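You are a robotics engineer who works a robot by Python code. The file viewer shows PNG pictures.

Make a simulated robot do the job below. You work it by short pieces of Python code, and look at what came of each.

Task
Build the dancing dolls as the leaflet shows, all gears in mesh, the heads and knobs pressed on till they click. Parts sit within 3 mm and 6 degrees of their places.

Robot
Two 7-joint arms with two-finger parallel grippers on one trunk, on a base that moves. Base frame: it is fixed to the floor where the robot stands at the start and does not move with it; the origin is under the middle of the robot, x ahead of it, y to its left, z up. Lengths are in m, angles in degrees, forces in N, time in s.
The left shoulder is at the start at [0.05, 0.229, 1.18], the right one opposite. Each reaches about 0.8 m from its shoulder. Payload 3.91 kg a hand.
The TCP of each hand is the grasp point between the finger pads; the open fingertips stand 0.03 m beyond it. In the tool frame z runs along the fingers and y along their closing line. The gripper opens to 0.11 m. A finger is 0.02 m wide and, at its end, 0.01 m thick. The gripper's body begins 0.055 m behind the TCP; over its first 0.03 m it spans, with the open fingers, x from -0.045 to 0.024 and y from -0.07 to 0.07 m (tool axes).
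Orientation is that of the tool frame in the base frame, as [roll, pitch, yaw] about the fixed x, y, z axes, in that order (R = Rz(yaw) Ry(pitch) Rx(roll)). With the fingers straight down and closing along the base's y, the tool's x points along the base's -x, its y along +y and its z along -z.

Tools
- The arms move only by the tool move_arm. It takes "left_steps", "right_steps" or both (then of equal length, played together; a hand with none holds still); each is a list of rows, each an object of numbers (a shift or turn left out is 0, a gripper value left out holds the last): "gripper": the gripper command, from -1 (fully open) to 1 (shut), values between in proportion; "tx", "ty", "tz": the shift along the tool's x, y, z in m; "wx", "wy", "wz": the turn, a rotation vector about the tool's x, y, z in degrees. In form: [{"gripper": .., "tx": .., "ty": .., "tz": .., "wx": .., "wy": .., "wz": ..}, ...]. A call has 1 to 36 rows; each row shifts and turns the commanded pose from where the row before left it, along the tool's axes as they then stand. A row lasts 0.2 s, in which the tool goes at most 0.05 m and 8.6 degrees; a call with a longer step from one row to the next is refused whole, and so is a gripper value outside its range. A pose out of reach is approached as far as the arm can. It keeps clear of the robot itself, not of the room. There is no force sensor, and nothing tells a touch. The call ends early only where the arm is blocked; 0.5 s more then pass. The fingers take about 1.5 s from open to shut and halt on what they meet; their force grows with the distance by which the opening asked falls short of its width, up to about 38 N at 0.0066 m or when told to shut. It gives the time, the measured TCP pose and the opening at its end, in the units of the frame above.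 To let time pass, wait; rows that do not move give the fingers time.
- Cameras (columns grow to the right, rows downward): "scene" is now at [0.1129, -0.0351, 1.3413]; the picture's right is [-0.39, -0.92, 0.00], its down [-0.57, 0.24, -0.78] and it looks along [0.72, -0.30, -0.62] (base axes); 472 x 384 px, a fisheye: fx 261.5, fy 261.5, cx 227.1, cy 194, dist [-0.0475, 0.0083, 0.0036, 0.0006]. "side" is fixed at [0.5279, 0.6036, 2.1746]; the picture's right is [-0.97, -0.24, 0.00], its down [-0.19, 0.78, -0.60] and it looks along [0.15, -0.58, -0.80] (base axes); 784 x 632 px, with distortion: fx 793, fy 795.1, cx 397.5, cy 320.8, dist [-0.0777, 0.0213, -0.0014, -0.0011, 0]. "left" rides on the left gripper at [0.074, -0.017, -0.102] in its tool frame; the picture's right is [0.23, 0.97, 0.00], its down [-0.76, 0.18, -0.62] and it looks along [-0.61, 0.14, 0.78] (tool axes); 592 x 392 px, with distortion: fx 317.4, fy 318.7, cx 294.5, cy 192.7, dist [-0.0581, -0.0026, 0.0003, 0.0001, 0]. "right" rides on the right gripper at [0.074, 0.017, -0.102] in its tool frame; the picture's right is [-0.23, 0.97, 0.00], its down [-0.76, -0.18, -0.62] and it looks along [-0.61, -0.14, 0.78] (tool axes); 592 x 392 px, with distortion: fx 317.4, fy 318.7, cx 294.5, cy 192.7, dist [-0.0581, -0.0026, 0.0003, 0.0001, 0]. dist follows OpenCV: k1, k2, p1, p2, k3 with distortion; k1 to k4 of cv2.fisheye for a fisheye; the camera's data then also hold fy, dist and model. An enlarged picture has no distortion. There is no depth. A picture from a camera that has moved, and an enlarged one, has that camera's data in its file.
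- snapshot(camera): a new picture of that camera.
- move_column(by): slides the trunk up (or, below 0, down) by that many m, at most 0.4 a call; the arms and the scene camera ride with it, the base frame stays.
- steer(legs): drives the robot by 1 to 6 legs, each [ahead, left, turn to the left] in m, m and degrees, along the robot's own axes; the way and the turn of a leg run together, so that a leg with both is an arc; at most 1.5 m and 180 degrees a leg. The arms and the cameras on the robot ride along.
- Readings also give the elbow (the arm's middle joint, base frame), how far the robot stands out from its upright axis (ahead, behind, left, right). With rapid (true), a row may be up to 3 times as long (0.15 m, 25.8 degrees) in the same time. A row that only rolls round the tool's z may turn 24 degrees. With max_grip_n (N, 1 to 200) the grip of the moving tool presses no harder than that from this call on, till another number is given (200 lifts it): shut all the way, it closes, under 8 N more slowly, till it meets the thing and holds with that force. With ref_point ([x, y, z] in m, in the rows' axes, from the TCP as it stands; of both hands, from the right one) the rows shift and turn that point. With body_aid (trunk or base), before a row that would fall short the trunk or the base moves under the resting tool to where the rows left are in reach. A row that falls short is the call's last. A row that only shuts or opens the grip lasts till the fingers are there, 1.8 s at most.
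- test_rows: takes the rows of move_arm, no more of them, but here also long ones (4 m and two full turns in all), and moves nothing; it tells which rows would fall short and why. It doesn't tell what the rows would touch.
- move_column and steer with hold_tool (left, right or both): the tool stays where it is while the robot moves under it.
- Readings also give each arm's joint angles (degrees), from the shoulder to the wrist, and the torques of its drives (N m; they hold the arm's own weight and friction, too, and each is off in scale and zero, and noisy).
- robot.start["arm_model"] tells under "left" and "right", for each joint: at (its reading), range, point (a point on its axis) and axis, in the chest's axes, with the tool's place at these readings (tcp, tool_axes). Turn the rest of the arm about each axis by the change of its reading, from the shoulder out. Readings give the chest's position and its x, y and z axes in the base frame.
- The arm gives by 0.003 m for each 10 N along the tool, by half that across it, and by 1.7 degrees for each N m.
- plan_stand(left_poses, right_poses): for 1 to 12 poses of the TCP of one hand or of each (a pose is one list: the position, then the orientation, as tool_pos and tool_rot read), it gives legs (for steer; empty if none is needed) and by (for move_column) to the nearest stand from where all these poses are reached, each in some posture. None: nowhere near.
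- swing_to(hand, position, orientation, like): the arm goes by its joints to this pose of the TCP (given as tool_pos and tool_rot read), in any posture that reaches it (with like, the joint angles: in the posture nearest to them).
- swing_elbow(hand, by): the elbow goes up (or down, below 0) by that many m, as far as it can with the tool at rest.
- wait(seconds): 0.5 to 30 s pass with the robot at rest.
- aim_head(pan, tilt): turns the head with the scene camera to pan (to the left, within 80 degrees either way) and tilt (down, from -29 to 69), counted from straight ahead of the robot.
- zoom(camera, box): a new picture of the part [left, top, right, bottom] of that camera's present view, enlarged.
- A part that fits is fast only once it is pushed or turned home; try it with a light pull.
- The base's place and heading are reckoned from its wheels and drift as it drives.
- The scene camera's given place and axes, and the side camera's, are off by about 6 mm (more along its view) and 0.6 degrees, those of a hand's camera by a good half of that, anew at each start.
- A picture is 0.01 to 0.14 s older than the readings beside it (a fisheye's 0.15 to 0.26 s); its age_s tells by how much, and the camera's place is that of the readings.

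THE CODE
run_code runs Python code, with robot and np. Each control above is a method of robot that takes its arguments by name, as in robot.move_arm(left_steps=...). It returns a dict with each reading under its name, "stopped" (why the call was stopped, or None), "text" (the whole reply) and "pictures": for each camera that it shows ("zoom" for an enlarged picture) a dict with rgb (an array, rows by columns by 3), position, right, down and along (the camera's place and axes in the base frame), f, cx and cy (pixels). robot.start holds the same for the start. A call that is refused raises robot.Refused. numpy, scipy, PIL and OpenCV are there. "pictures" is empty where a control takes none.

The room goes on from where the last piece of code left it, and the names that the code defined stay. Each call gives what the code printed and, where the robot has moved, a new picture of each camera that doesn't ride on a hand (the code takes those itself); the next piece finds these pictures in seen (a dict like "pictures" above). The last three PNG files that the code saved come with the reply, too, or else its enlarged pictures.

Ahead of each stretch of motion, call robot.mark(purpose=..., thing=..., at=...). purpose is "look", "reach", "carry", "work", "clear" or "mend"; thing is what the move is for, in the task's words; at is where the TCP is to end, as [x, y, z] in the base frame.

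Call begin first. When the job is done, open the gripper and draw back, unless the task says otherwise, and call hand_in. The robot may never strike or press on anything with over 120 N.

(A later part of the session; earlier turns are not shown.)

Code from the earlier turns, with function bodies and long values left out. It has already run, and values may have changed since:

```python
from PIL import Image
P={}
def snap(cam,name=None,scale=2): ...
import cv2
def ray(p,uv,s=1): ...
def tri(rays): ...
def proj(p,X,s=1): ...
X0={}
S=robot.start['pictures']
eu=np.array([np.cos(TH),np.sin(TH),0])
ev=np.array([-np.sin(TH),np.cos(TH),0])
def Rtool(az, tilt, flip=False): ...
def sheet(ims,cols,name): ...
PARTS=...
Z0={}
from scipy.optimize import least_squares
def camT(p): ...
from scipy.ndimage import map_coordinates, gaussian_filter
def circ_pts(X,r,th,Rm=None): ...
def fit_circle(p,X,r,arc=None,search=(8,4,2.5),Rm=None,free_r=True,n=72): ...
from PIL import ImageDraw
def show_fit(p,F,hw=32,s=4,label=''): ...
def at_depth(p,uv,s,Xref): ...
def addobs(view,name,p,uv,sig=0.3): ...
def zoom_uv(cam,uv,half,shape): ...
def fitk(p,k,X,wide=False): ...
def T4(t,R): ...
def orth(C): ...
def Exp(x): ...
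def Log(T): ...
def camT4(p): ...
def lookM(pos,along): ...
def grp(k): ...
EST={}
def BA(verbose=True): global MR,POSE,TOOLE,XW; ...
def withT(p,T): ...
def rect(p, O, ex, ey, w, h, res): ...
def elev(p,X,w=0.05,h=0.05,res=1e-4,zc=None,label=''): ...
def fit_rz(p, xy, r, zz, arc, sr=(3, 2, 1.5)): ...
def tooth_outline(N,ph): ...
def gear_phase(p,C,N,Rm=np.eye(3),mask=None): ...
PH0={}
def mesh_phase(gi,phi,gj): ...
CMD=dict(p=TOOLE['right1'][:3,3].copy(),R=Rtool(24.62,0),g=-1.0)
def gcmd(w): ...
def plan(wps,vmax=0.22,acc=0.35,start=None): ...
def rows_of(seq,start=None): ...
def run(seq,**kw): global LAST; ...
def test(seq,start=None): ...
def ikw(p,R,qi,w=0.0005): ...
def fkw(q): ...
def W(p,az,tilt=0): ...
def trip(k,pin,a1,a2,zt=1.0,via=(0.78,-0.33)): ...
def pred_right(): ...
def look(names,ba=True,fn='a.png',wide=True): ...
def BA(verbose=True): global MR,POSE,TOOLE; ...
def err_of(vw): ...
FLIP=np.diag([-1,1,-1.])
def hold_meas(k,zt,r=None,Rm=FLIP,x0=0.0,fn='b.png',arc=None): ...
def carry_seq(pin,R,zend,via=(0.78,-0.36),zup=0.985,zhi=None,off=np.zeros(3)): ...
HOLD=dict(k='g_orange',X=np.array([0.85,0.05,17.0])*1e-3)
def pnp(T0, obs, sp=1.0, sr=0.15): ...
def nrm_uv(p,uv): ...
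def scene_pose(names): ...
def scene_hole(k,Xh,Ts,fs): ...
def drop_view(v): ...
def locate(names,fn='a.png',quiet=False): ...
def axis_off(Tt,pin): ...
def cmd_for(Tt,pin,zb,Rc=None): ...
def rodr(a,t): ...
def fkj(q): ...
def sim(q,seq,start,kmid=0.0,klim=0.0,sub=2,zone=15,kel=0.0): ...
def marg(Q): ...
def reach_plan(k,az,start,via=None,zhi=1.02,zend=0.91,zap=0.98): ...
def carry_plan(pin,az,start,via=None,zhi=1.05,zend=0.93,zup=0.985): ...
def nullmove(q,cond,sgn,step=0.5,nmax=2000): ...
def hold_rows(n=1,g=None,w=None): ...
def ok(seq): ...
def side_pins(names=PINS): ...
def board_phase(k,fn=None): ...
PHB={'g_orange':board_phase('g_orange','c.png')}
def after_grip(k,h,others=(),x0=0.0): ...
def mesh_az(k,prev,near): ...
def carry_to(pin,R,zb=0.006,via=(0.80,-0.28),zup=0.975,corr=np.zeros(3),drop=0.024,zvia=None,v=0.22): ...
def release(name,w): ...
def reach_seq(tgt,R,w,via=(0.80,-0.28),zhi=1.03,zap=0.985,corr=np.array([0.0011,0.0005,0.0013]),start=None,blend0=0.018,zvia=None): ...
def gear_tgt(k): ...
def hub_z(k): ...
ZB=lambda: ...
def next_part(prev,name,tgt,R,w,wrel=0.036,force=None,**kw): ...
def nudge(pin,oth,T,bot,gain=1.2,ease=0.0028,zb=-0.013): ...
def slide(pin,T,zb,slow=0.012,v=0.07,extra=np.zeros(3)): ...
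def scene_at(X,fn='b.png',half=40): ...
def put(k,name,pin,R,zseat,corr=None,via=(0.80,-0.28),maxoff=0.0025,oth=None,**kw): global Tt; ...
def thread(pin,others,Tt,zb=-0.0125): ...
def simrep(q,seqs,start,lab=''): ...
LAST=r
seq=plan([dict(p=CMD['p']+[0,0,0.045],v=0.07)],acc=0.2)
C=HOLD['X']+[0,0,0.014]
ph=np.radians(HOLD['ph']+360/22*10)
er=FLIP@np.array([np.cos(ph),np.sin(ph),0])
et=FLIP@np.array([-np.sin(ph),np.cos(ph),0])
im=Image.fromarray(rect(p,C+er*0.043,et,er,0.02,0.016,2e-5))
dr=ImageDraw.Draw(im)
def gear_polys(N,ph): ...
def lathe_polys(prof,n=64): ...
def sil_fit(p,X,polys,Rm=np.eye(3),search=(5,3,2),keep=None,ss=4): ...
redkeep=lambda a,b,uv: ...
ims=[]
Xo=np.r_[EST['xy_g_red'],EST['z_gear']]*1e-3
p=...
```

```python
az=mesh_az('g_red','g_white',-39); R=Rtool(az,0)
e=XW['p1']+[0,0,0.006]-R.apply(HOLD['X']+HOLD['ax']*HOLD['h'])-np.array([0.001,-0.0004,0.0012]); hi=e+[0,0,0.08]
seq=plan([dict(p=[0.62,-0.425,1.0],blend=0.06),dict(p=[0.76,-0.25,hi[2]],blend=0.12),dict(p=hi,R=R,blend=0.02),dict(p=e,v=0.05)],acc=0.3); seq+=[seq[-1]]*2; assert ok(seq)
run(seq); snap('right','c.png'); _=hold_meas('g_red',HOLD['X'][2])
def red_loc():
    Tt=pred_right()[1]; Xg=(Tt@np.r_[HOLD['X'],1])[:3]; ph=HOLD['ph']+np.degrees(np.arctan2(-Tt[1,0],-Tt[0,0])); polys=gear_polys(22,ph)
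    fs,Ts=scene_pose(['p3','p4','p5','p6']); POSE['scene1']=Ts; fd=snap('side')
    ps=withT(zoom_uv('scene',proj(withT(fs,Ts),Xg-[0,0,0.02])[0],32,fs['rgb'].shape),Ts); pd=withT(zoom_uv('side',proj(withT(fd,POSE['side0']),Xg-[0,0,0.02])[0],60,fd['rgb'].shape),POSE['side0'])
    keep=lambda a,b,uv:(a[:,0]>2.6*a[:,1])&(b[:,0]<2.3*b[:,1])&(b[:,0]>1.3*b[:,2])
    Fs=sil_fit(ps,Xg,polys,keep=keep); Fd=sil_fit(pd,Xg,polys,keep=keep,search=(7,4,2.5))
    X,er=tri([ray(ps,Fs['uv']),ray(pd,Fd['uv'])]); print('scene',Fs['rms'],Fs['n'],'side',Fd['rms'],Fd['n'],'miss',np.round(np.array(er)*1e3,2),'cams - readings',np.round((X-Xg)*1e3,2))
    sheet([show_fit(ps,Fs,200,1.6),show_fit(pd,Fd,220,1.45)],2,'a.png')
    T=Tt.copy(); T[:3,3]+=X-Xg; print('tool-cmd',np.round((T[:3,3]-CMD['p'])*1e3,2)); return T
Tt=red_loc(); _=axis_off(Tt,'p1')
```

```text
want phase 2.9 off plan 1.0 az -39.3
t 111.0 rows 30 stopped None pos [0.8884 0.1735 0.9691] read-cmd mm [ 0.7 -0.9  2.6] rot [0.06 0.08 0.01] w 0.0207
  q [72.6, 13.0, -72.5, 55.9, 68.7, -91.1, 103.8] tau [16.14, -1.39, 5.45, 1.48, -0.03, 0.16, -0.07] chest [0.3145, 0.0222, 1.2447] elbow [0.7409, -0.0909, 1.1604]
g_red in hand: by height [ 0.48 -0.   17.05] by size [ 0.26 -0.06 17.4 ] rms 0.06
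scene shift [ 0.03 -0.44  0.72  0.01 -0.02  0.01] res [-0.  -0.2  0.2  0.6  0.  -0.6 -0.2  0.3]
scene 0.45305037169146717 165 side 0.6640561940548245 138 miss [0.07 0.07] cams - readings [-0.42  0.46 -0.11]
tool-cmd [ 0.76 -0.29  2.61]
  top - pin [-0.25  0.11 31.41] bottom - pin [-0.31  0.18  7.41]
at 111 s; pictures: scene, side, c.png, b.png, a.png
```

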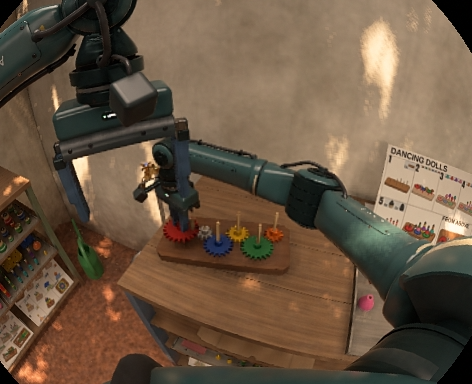

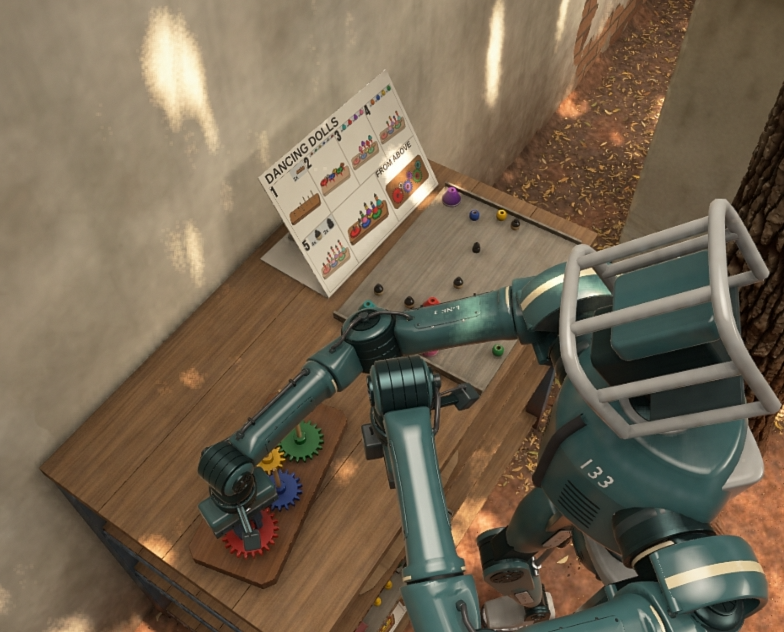

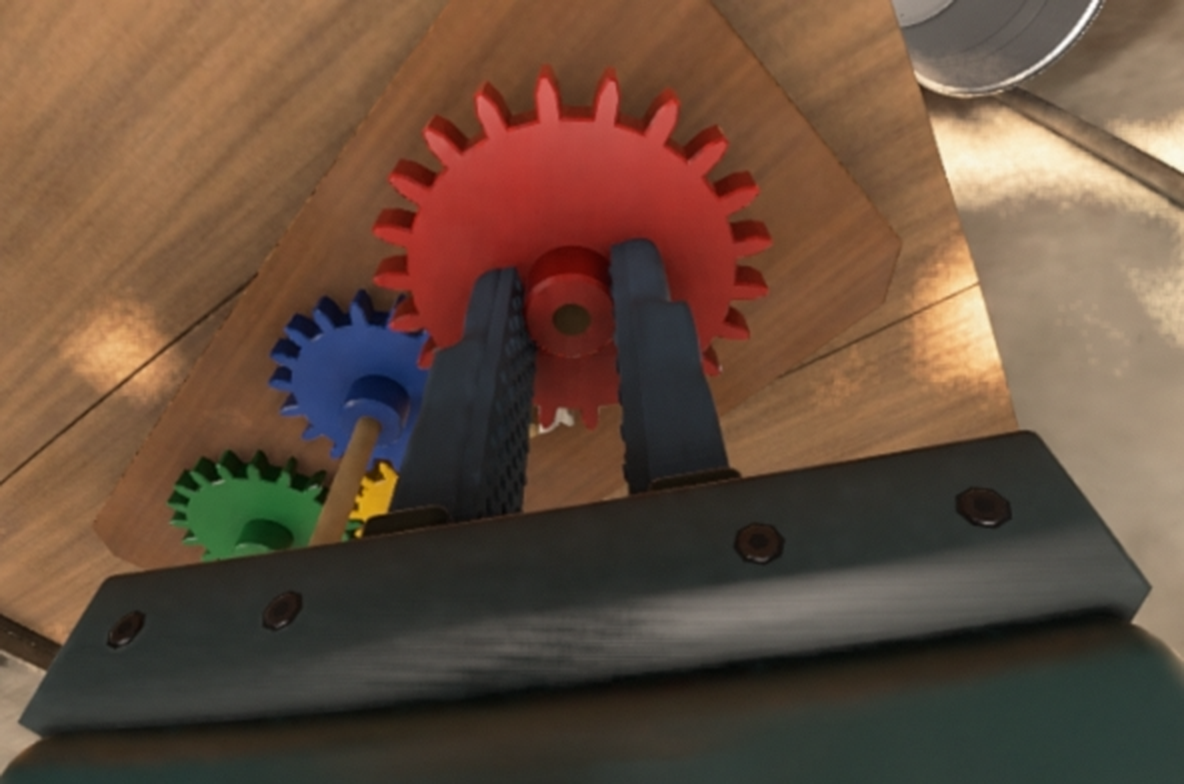

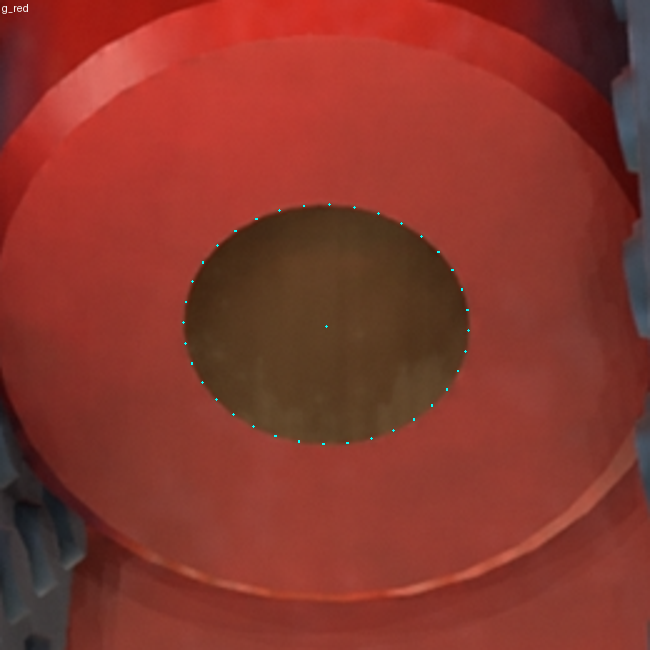

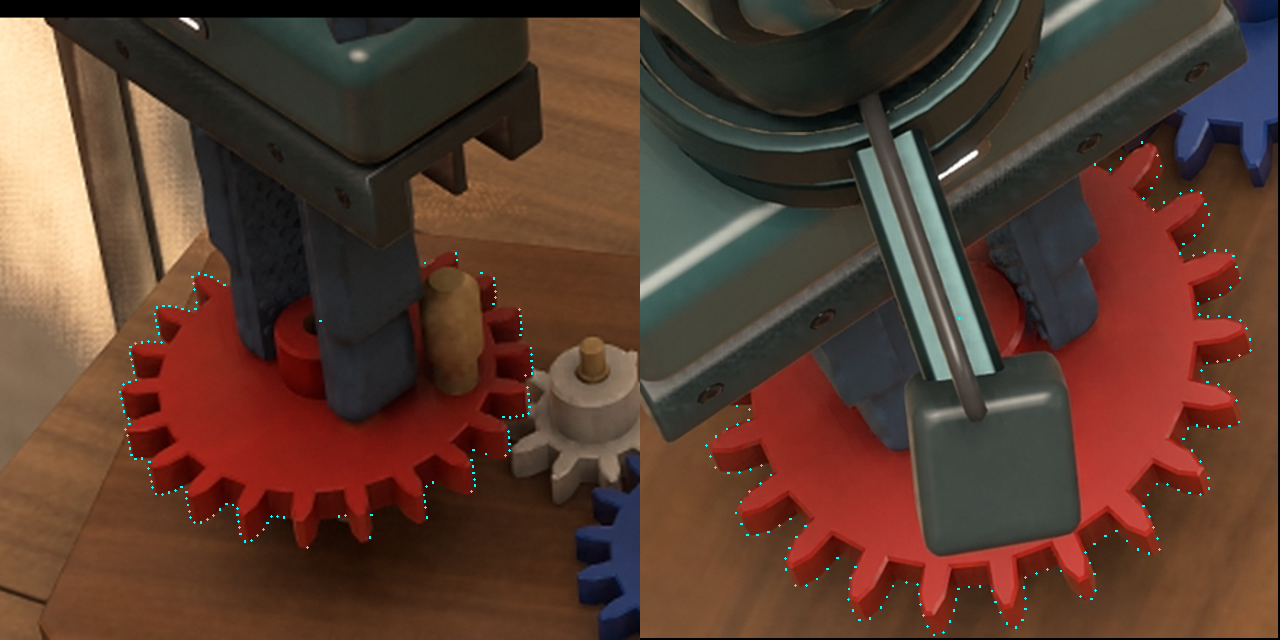

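```python
def red_loc(scan=False):
    Tt=pred_right()[1]; Xg=(Tt@np.r_[HOLD['X'],1])[:3]; ph=HOLD['ph']+np.degrees(np.arctan2(-Tt[1,0],-Tt[0,0]))
    fs,Ts=scene_pose(['p3','p4','p5','p6']); POSE['scene1']=Ts; fd=snap('side')
    ps=withT(zoom_uv('scene',proj(withT(fs,Ts),Xg-[0,0,0.02])[0],32,fs['rgb'].shape),Ts); pd=withT(zoom_uv('side',proj(withT(fd,POSE['side0']),Xg-[0,0,0.02])[0],60,fd['rgb'].shape),POSE['side0'])
    keep=lambda a,b,uv:(a[:,0]>2.3*a[:,1])&(b[:,0]<2.3*b[:,1])&(b[:,0]>1.3*b[:,2]); best=None
    for dph in (np.arange(-0.75,0.8,0.25) if scan else [0]):
        polys=gear_polys(22,ph+dph); Fs=sil_fit(ps,Xg,polys,keep=keep); Fd=sil_fit(pd,Xg,polys,keep=keep,search=(7,4,2.5))
        if best is None or Fs['n']+Fd['n']>best[0]: best=(Fs['n']+Fd['n'],dph,Fs,Fd)
    _,dph,Fs,Fd=best; HOLD['ph']+=dph
    X,er=tri([ray(ps,Fs['uv']),ray(pd,Fd['uv'])]); print('dph',dph,'scene',Fs['rms'],Fs['n'],'side',Fd['rms'],Fd['n'],'miss',np.round(np.array(er)*1e3,2),'cams - readings',np.round((X-Xg)*1e3,2))
    sheet([show_fit(ps,Fs,200,1.6),show_fit(pd,Fd,220,1.45)],2,'a.png')
    T=Tt.copy(); T[:3,3]+=X-Xg; print('tool-cmd',np.round((T[:3,3]-CMD['p'])*1e3,2)); return T
Tt=red_loc(True); _,bot=axis_off(Tt,'p1')
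a=cmd_for(Tt,'p1',0.0015); b=cmd_for(Tt,'p1',-0.0122)
seq=plan([dict(p=a,v=0.02,blend=0.001),dict(p=b,v=0.02)]); run(seq+[seq[-1]])
Tt=red_loc(); _,bot=axis_off(Tt,'p1')
if bot[2]<-0.0108:
    Tt,bot=slide('p1',Tt,-0.0332); snap('right','c.png'); _=scene_at(XW['p1']+[0,-0.02,-0.01])
```

```text
scene shift [-0.   -0.22  0.17 -0.02 -0.   -0.01] res [-0.2 -0.1  0.1  0.4  0.1 -0.5 -0.   0.2]
dph -0.5 scene 0.2875391245787662 247 side 0.3823753305239812 231 miss [0.02 0.02] cams - readings [-0.67  0.32 -0.32]
tool-cmd [ 0.51 -0.43  2.39]
  top - pin [-0.49 -0.03 31.19] bottom - pin [-0.55  0.04  7.19]
t 112.5 rows 7 stopped None pos [0.8883 0.1744 0.9501] read-cmd mm [0.1 0.  3. ] rot [-0.11  0.34  0.11] w 0.0207
  q [71.2, 11.8, -72.9, 53.2, 67.8, -89.3, 102.5] tau [16.13, -2.18, 5.13, 1.86, -0.17, 1.0, -0.1] chest [0.3142, 0.0218, 1.2448] elbow [0.7383, -0.0852, 1.1518]
scene shift [ 0.   -0.09  0.07 -0.01  0.03  0.01] res [ 0.1 -0.  -0.1  0.1 -0.2 -0.3  0.2  0.1]
dph 0 scene 0.34677302953002465 223 side 0.42230058400237924 202 miss [0.33 0.33] cams - readings [-0.02  0.22  1.19]
tool-cmd [0.55 0.17 4.  ]
  top - pin [ 0.01  0.47 13.41] bottom - pin [ -0.18   0.44 -10.59]
at 113 s; pictures: scene, side, a.png
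```

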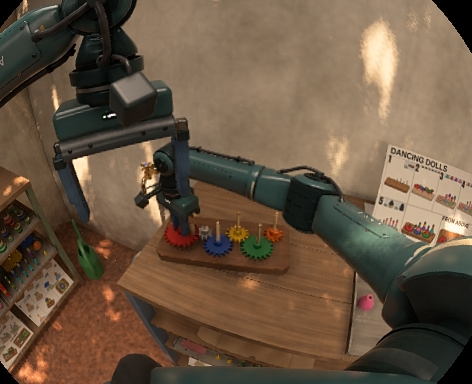

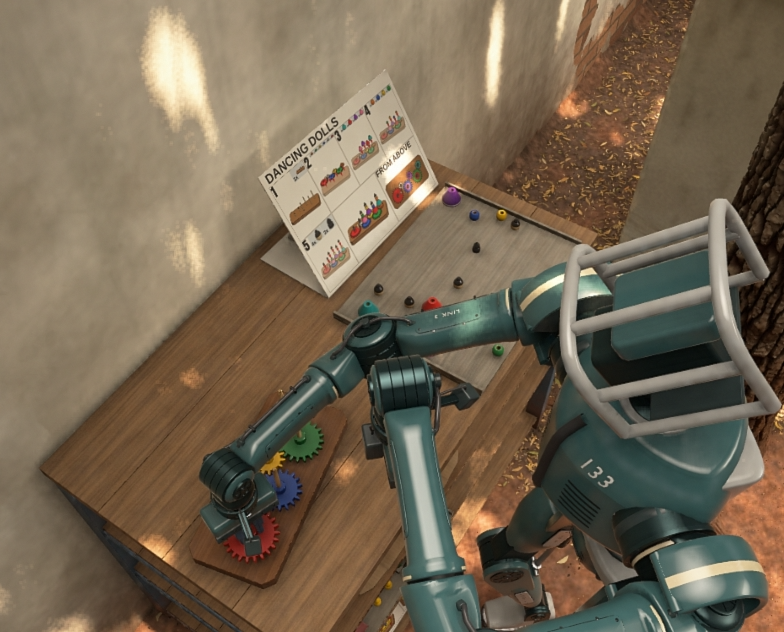

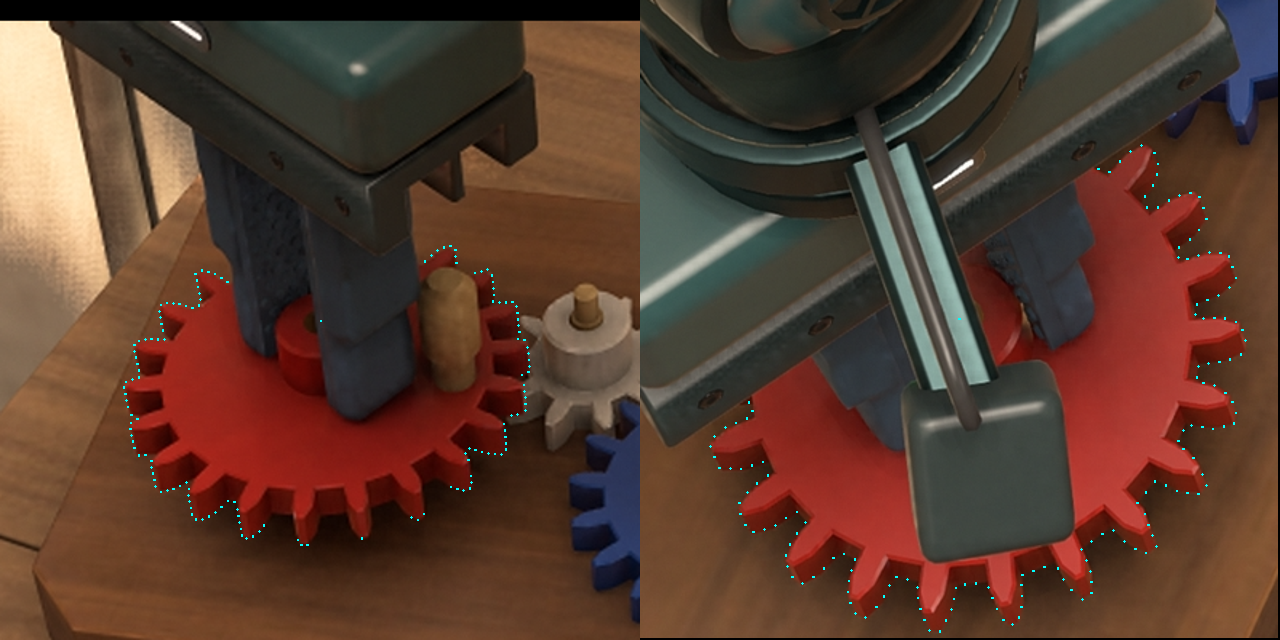

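```python
c=CMD['p']+[-0.0004,-0.0006,0]
run(plan([dict(p=c+[0,0,-0.0015],v=0.015,blend=0.0005),dict(p=c+[0,0,-0.008],v=0.02)]))
T=pred_right()[1]; _,bot=axis_off(T,'p1')
if bot[2]<-0.018:
    run(plan([dict(p=CMD['p']+[0,0,-0.0333-bot[2]],v=0.022)])); T=pred_right()[1]; _,bot=axis_off(T,'p1')
snap('right','c.png'); _=scene_at(XW['p1']+[0,-0.02,-0.01])
```

```text
t 113.4 rows 3 stopped None pos [0.8896 0.1734 0.9413] read-cmd mm [ 1.8 -0.4  2.2] rot [0.33 0.25 0.21] w 0.0207
  q [70.3, 12.1, -72.8, 53.2, 67.4, -88.2, 102.2] tau [16.25, 0.19, 4.85, 0.69, -0.63, 0.16, -0.09] chest [0.3142, 0.0223, 1.2448] elbow [0.7412, -0.086, 1.1465]
  top - pin [ 0.28 -0.7   3.45] bottom - pin [  0.15  -0.54 -20.55]
t 114.5 rows 4 stopped None pos [0.8895 0.1739 0.9284] read-cmd mm [1.7 0.1 2. ] rot [0.13 0.16 0.31] w 0.0207
  q [69.3, 11.3, -73.1, 51.6, 66.6, -86.9, 101.6] tau [16.11, -0.33, 4.42, 0.92, -0.44, 0.38, -0.06] chest [0.3128, 0.0213, 1.2463] elbow [0.7383, -0.0826, 1.1432]
  top - pin [ 1.12  0.14 -9.4 ] bottom - pin [  1.05   0.23 -33.4 ]
at 114 s; pictures: scene, side, c.png, b.png
```

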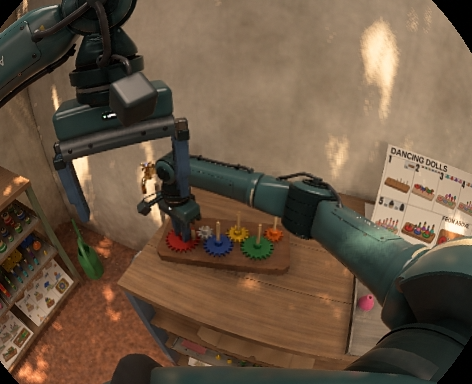

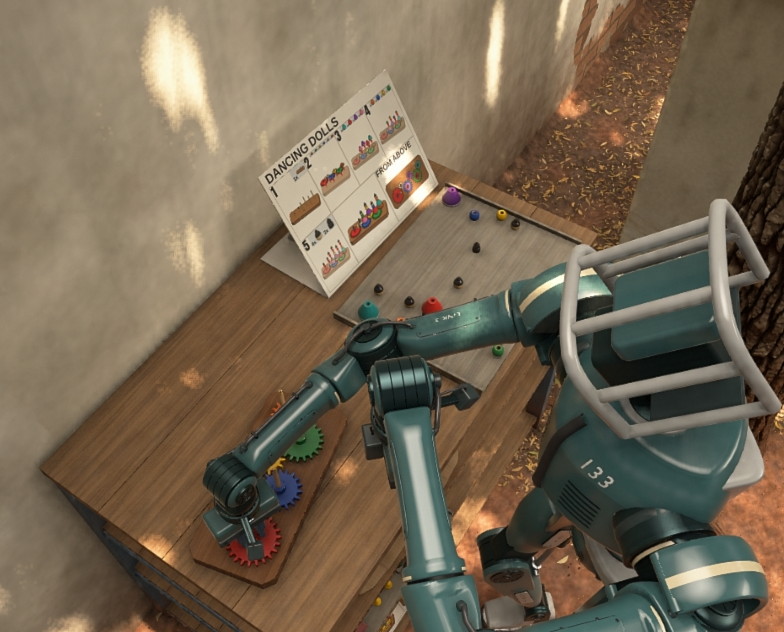

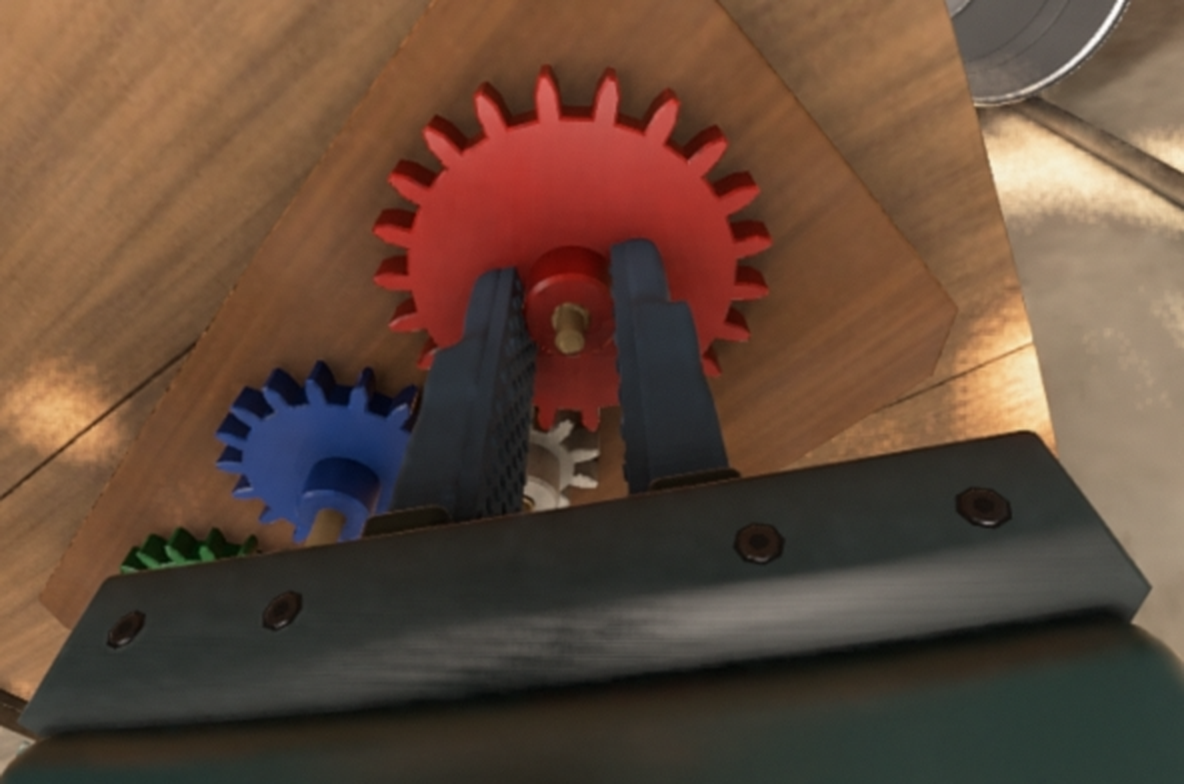

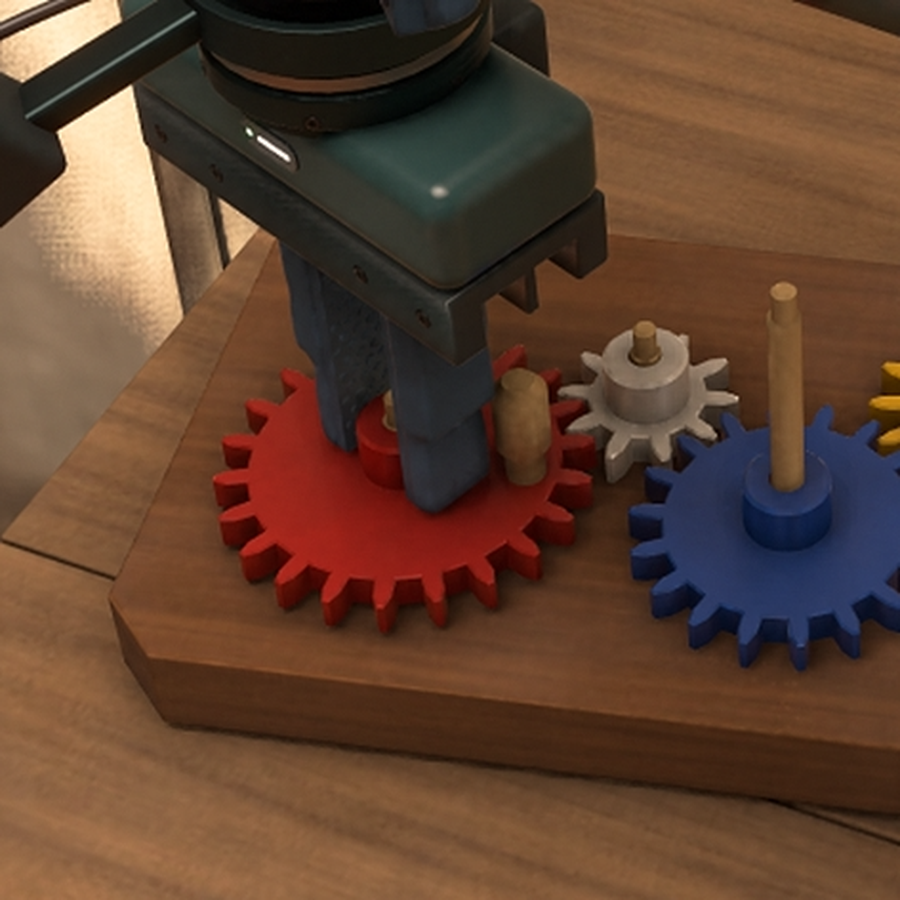

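```python
ZT=XW['g_orange'][2]-0.024; print('tray z',ZT)
sc=lambda a:withT(P[a],T4(np.zeros(3),np.eye(3))@POSE['scene0']); sd=withT(P['si_tray'],POSE['side0'])
UV=lambda X:np.round([X@eu,X@ev,X[2]],4)
for nm,a,b in [('L wall near top outer',('sc_tray1',(112,1056)),(676,910)),('L wall near top inner',('sc_tray1',(143,1054)),(683,903)),('L wall far top outer',('sc_tray1',(27,111)),(62,591)),('L wall far top inner',('sc_tray1',(47,110)),(70,583)),('R wall near top inner',('sc_tray2',(1143,900)),(1086,300)),('R wall far top inner',('sc_tray2',(581,245)),(524,57)),('leaflet BL',('sc_tray1',(152,86)),(42,527)),('leaflet BR',('sc_tray2',(552,252)),(495,62))]:
    X,e=tri([ray(sc(a[0]),a[1],2.5),ray(sd,b,1.5)]); print(nm,UV(X),np.round(e,4))
S0s=withT(S['scene'],POSE['scene0']); S0d=withT(S['side'],POSE['side0'])
for nm,a,b in [('leaflet TL',(228,79),(259,177)),('leaflet TR',(328,83),(386,69))]:
    X,e=tri([ray(S0s,a),ray(S0d,b)]); print(nm,UV(X),np.round(e,4))
for k in PARTS[6:]: print(k,UV(XW.get(k,X0[k])),np.round(XW.get(k,X0[k]),4))
ims=[elev(withT(Z0['scene',k],POSE['scene0']),XW[k],0.054,0.054,1e-4,0.876,k) for k in ('reds','pink')]; sheet(ims,2,'a.png')
```

```text
tray z 0.8677802002763791
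L wall near top outer [ 0.6077 -0.0206  0.8794] [0.0011 0.0011]
L wall near top inner [ 0.607  -0.0259  0.8798] [0.0006 0.0006]
L wall far top outer [ 0.956  -0.0191  0.8793] [0. 0.]
L wall far top inner [ 0.9549 -0.0244  0.8803] [0.0003 0.0003]
R wall near top inner [ 0.6115 -0.4775  0.876 ] [0.0002 0.0002]
R wall far top inner [ 0.9589 -0.4742  0.8775] [0.0007 0.0007]
leaflet BL [ 0.9954 -0.0546  0.8646] [0.0009 0.0009]
leaflet BR [ 0.9774 -0.4745  0.8644] [0.001 0.001]
leaflet TL [ 1.1449 -0.0623  1.1215] [0.0025 0.0025]
leaflet TR [ 1.1222 -0.4758  1.1304] [0.0014 0.0014]
teal [ 0.8984 -0.0618  0.9017] [ 0.8293 -0.3509  0.9017]
reds [ 0.7925 -0.1408  0.9017] [ 0.7035 -0.3911  0.9017]
purple [ 0.9222 -0.4401  0.9017] [ 0.7287 -0.7164  0.9017]
pink [ 0.7494 -0.0544  0.9017] [ 0.6908 -0.2954  0.9017]
orangeb [ 0.8253 -0.0708  0.8868] [ 0.7573 -0.3356  0.8868]
blueb [ 0.8491 -0.4188  0.8868] [ 0.6665 -0.6724  0.8868]
yellowb [ 0.7972 -0.4518  0.8868] [ 0.6067 -0.6868  0.8868]
greenb [ 0.6265 -0.1201  0.8868] [ 0.5533 -0.3175  0.8868]
h1 [ 0.9113 -0.1194  0.8968] [ 0.8228 -0.4096  0.8968]
h2 [ 0.8396 -0.126   0.8966] [ 0.7529 -0.3925  0.8966]
h3 [ 0.7805 -0.2264  0.8964] [ 0.6642 -0.4682  0.8964]
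h4 [ 0.7571 -0.4434  0.8943] [ 0.5715 -0.6657  0.8943]
k1 [ 0.6262 -0.1809  0.8943] [ 0.5332 -0.3749  0.8943]
k2 [ 0.7974 -0.3355  0.8948] [ 0.6448 -0.5769  0.8948]
at 114 s; pictures: a.png
```

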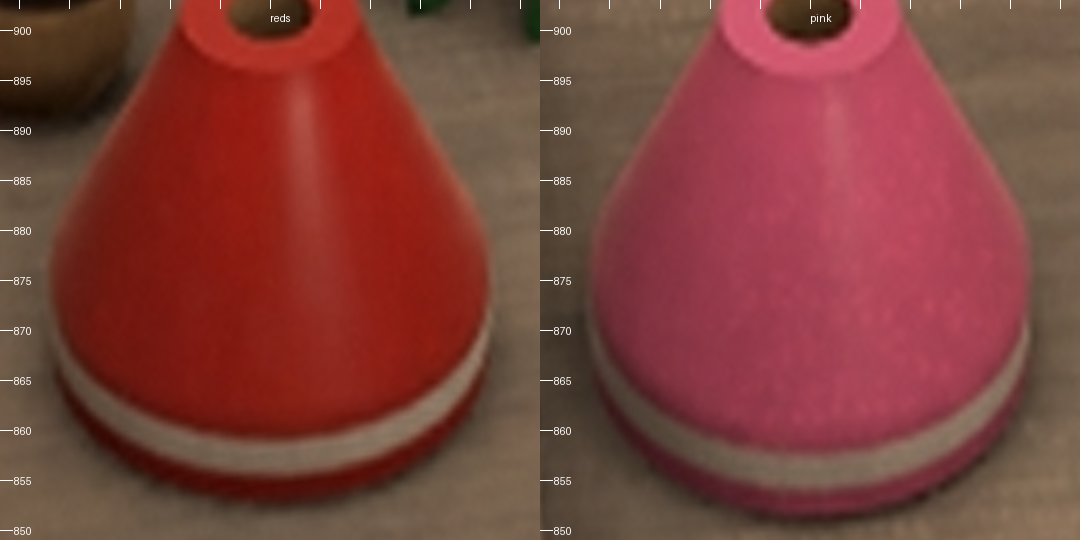

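```python
def part_tgt(k,tip): 
    x=XW.get(k,X0[k]); return np.array([x[0],x[1],ZT+tip+0.03])
next_part('red gear','teal skirt',part_tgt('teal',0.0024),Rtool(50,0),0.058,wrel=0.032,via=(0.85,-0.12),corr=np.array([0.0015,0.0,0.0016]),force=30)
after_grip('teal',0.034,['orangeb','reds','pink']); snap('right','c.png')
_=side_pins(); PHB['g_red']=board_phase('g_red','a.png')
```

```text
t 115.0 rows 1 stopped None pos [0.89   0.1741 0.9282] read-cmd mm [2.2 0.3 1.8] rot [-0.14 -0.01  0.01] w 0.0314
  q [69.4, 11.3, -73.2, 51.6, 66.5, -86.9, 101.7] tau [14.28, 0.12, 4.0, 0.63, -0.31, -0.15, -0.07] chest [0.3131, 0.0214, 1.2463] elbow [0.7383, -0.0826, 1.1432]
t 120.6 rows 24 stopped None pos [ 0.8302 -0.3519  0.9002] read-cmd mm [ 2.4 -1.   1.6] rot [ 0.14  0.01 -0.1 ] w 0.0425
  q [47.5, 92.5, -78.4, 93.5, 90.1, -59.1, -24.3] tau [3.96, 8.01, 6.18, -0.97, -0.02, 0.08, -0.09] chest [0.3128, 0.0219, 1.2462] elbow [0.5898, -0.4443, 1.247]
locate ['orangeb'] shift [-0.52 -0.53  0.03  0.   -0.    0.  ] res [-0.1  0.2] 
  tool-cmd [ 2.93 -0.22  2.06] rot-cmd [ 0.09  0.02 -0.1 ]
tool-cmd [ 2.93 -0.22  2.06] tilt [0.09 0.02]
teal in hand: by height [ 0.67  0.12 -1.06] by size [ 0.73  0.14 -1.14] rms 0.08
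  p1 [-0.05  0.11] 0.06;  p2 [0.07 0.04] 0.07;  p3 [-0.02  0.03] 0.09;  p4 [0.04 0.11] 0.05;  p5 [-0.03  0.12] 0.1;  p6 [0.04 0.1 ] 0.08;
g_red phase (np.float64(6.5), np.float64(2.456918113723018)) plan 3.3
at 121 s; pictures: scene, side, b.png, c.png, a.png
```

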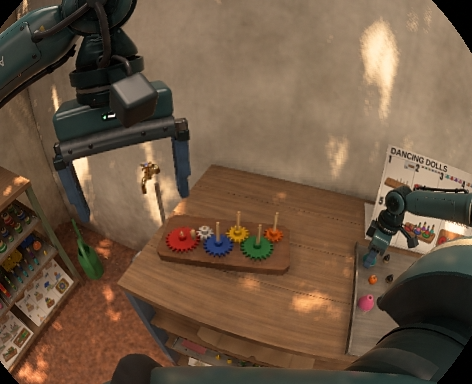

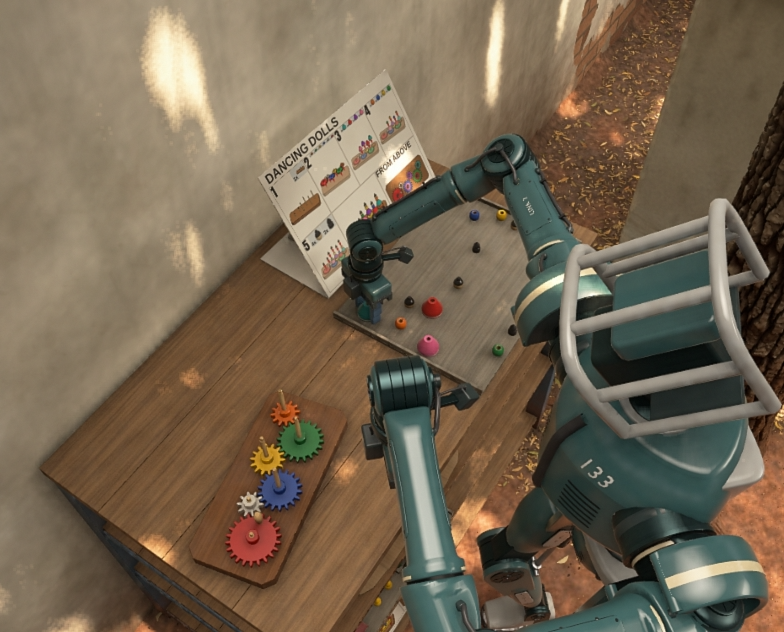

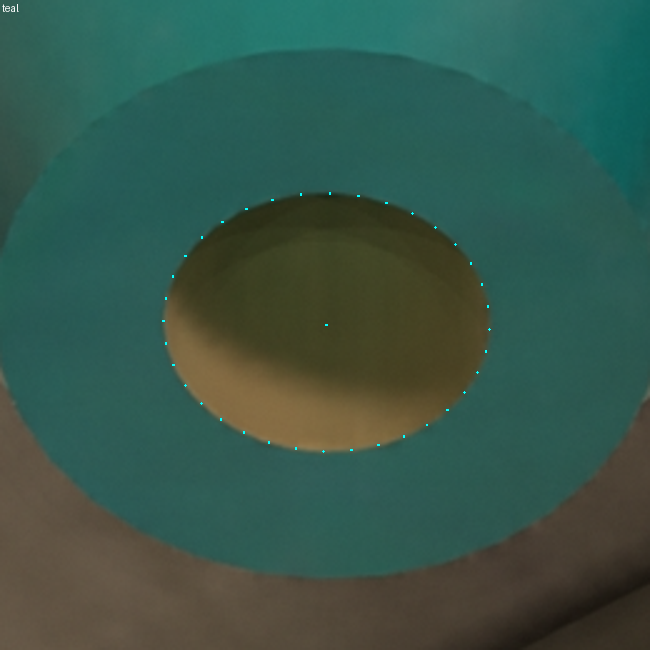

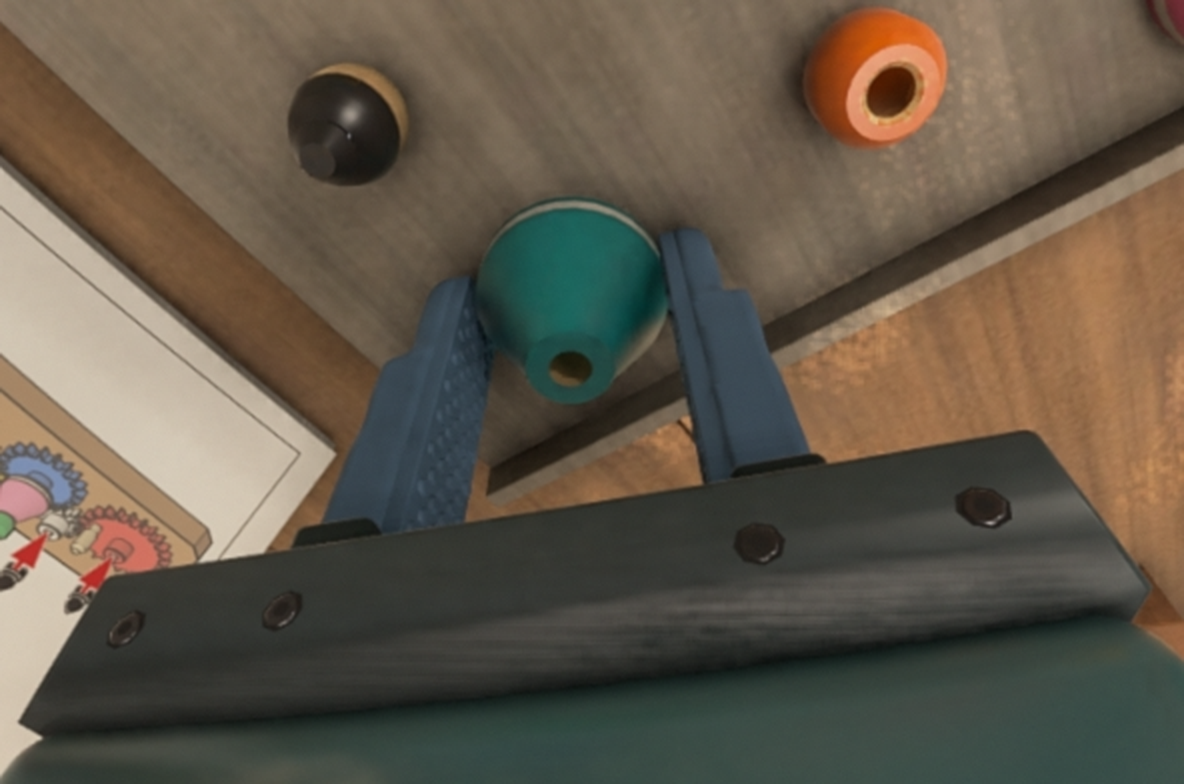

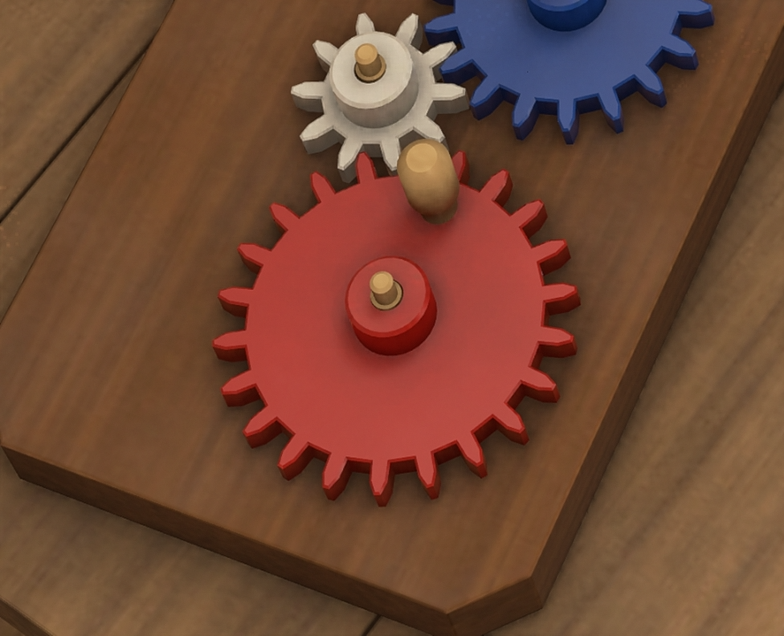

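```python
def reach_seq(tgt,R,w,via=(0.80,-0.28),zhi=1.03,zap=0.985,corr=np.array([0.0011,0.0005,0.0013]),start=None,blend0=0.018,zvia=None):
    st=start or CMD; e=np.array(tgt)-corr
    ws=[dict(p=[*st['p'][:2],zhi],blend=blend0,v=0.15,R=st['R'],w=0.055*(1-st['g']))]
    if via is not None: ws+=[dict(p=[*via,zvia or zhi],blend=0.12)]
    return plan(ws+[dict(p=[*e[:2],zap],R=R,w=w,blend=0.04),dict(p=e+[0,0,0.02],v=0.12),dict(p=e,v=0.06)],start=st)
CORR=np.array([0.002,-0.0003,0.0015])
put('teal','teal skirt','p6',Rtool(12,0),-0.0632,via=None,zup=1.0,oth=['p2','p3','p4','p5'])
```

```text
t 123.9 rows 16 stopped None pos [ 0.9146 -0.0703  1.0124] read-cmd mm [ 2.6 -0.3  0.3] rot [-0.04 -0.31 -0.  ] w 0.0419
  q [69.4, 53.7, -67.5, 87.1, 77.4, -94.7, 43.1] tau [12.28, 2.39, 6.72, 0.86, -0.02, 0.2, -0.06] chest [0.3141, 0.0216, 1.2433] elbow [0.7268, -0.3063, 1.1822]
locate ['p2', 'p4', 'p5'] shift [-0.46 -0.22 -0.16 -0.01 -0.02  0.04] res [ 0.   0.2 -0.2  0.2  0.1 -0.1] 
  tool-cmd [ 2.07 -0.39  0.79] rot-cmd [ 0.04 -0.26 -0.08]
  top - pin [ 0.09 -0.04 39.29] bottom - pin [ 0.22 -0.06  5.29]
teal in hand: by height [ 0.73  0.07 -1.06] by size [ 0.51  0.01 -0.76] rms 0.1
  top - pin [ 0.09 -0.04 39.29] bottom - pin [ 0.22 -0.06  5.29]
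t 125.2 rows 5 stopped None pos [ 0.9131 -0.071   0.9958] read-cmd mm [ 1.3 -1.1  1.5] rot [-0.04 -0.31 -0.  ] w 0.0419
  q [67.5, 53.5, -67.9, 86.5, 76.4, -92.7, 42.8] tau [12.24, 2.29, 6.72, 1.08, -0.05, 0.18, -0.06] chest [0.3141, 0.0216, 1.2433] elbow [0.7243, -0.3037, 1.1777]
locate ['p4', 'p5'] shift [-0.96 -0.11  0.13  0.01  0.01  0.04] res [-0.5 -0.1  0.5  0.3] 
  tool-cmd [ 2.04 -0.52  1.05] rot-cmd [ 0.05 -0.29 -0.07]
  top - pin [-0.16 -0.11 21.76] bottom - pin [ -0.01  -0.13 -12.24]
t 126.9 rows 7 stopped None pos [ 0.9137 -0.0707  0.9441] read-cmd mm [ 1.9 -0.9  0.7] rot [-0.04 -0.31 -0.  ] w 0.0418
  q [63.7, 52.3, -70.8, 83.8, 74.3, -86.0, 42.0] tau [12.01, 2.2, 6.47, 1.04, -0.05, 0.16, 0.01] chest [0.3141, 0.0215, 1.2437] elbow [0.7208, -0.3001, 1.1589]
  top - pin [ -0.83  -0.43 -29.22] bottom - pin [ -0.68  -0.46 -63.22]
at 127 s; pictures: scene, side, a.png, c.png, b.png
```

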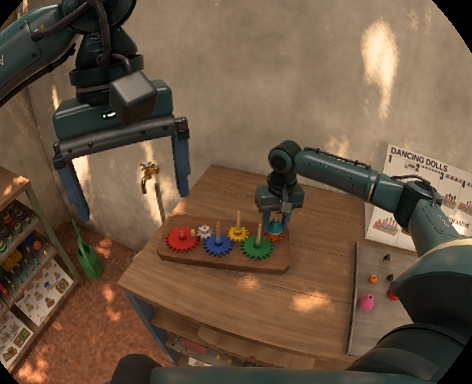

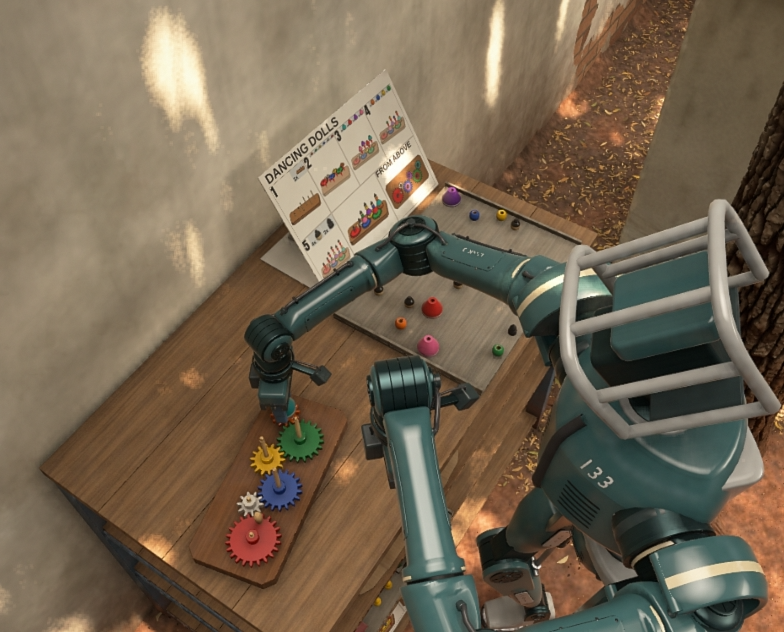

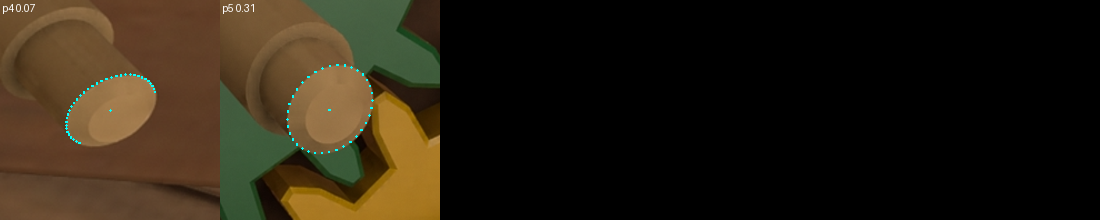

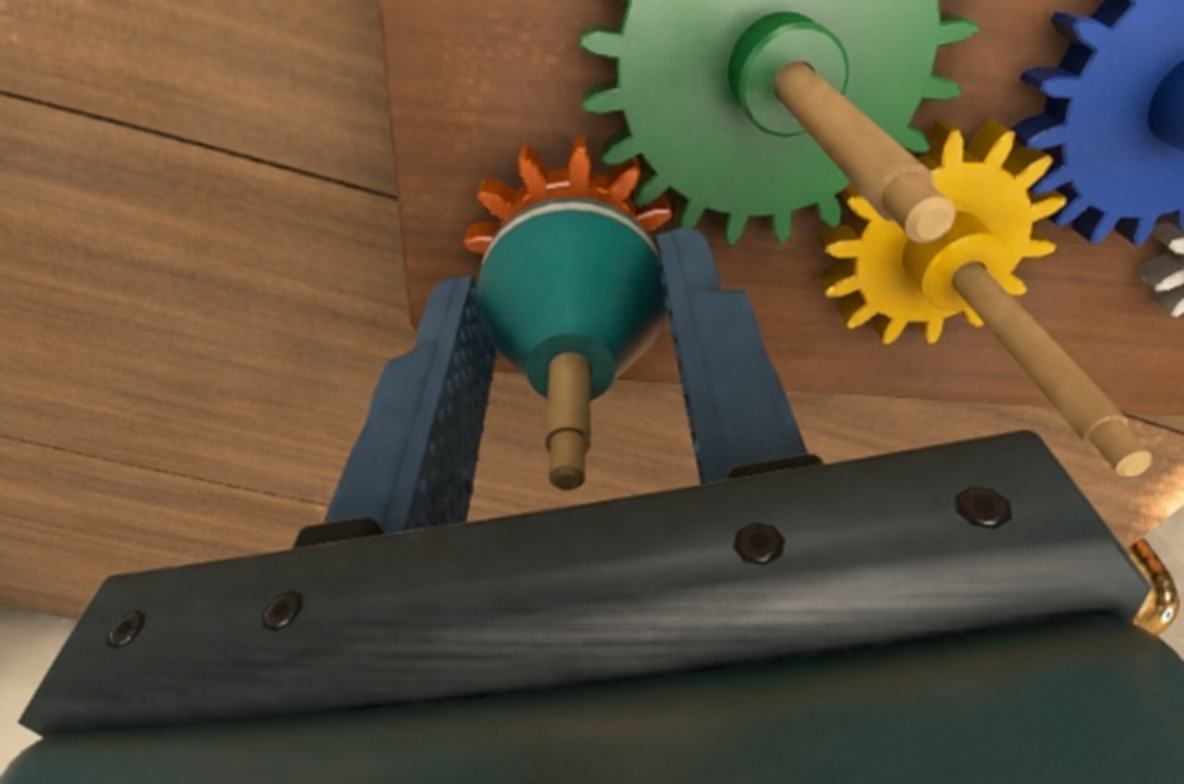

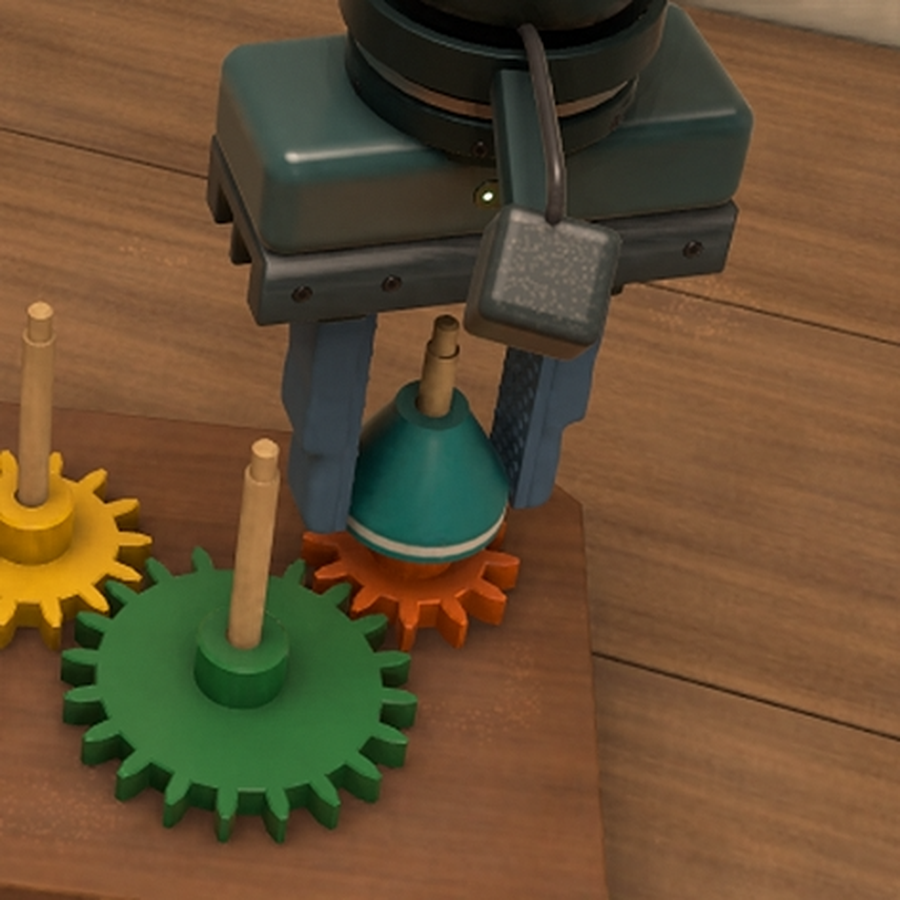

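```python
next_part('teal skirt','red skirt',part_tgt('reds',0.0024),Rtool(-3,0),0.058,wrel=0.054,via=None,zhi=1.025,corr=np.array([0.002,-0.0003,0.002]))
after_grip('reds',0.034,['orangeb','pink']); snap('right','c.png'); _=scene_at(XW['p6']+[0,0.02,-0.04],'a.png')
```

```text
t 127.5 rows 1 stopped None pos [ 0.9136 -0.0707  0.9441] read-cmd mm [ 1.8 -0.9  0.7] rot [ 0.   0.  -0.1] w 0.0539
  q [63.7, 52.1, -70.8, 83.5, 74.6, -86.3, 41.8] tau [11.58, 3.1, 6.32, 1.29, -0.07, 0.19, -0.03] chest [0.3141, 0.0216, 1.2437] elbow [0.7214, -0.3012, 1.1602]
t 132.6 rows 20 stopped None pos [ 0.7025 -0.3909  0.9008] read-cmd mm [ 1.  -0.1  2.6] rot [-0.11 -0.09  0.1 ] w 0.0431
  q [51.9, 112.1, -97.7, 113.3, 85.6, -44.8, 29.6] tau [-0.23, 7.68, 4.87, -0.45, -0.04, 0.13, -0.07] chest [0.3132, 0.0212, 1.2451] elbow [0.5041, -0.4669, 1.3037]
locate ['orangeb', 'pink'] shift [-0.8  -0.83  0.6   0.01  0.01  0.02] res [ 0.1 -0.3 -0.3  0.4] 
  tool-cmd [ 1.74 -0.53  1.39] rot-cmd [-0.07 -0.06  0.09]
tool-cmd [ 1.74 -0.53  1.39] tilt [-0.07 -0.06]
reds in hand: by height [-1.18 -0.19 -2.14] by size [-0.52 -0.01 -2.99] rms 0.06
at 133 s; pictures: scene, side, b.png, c.png, a.png
```

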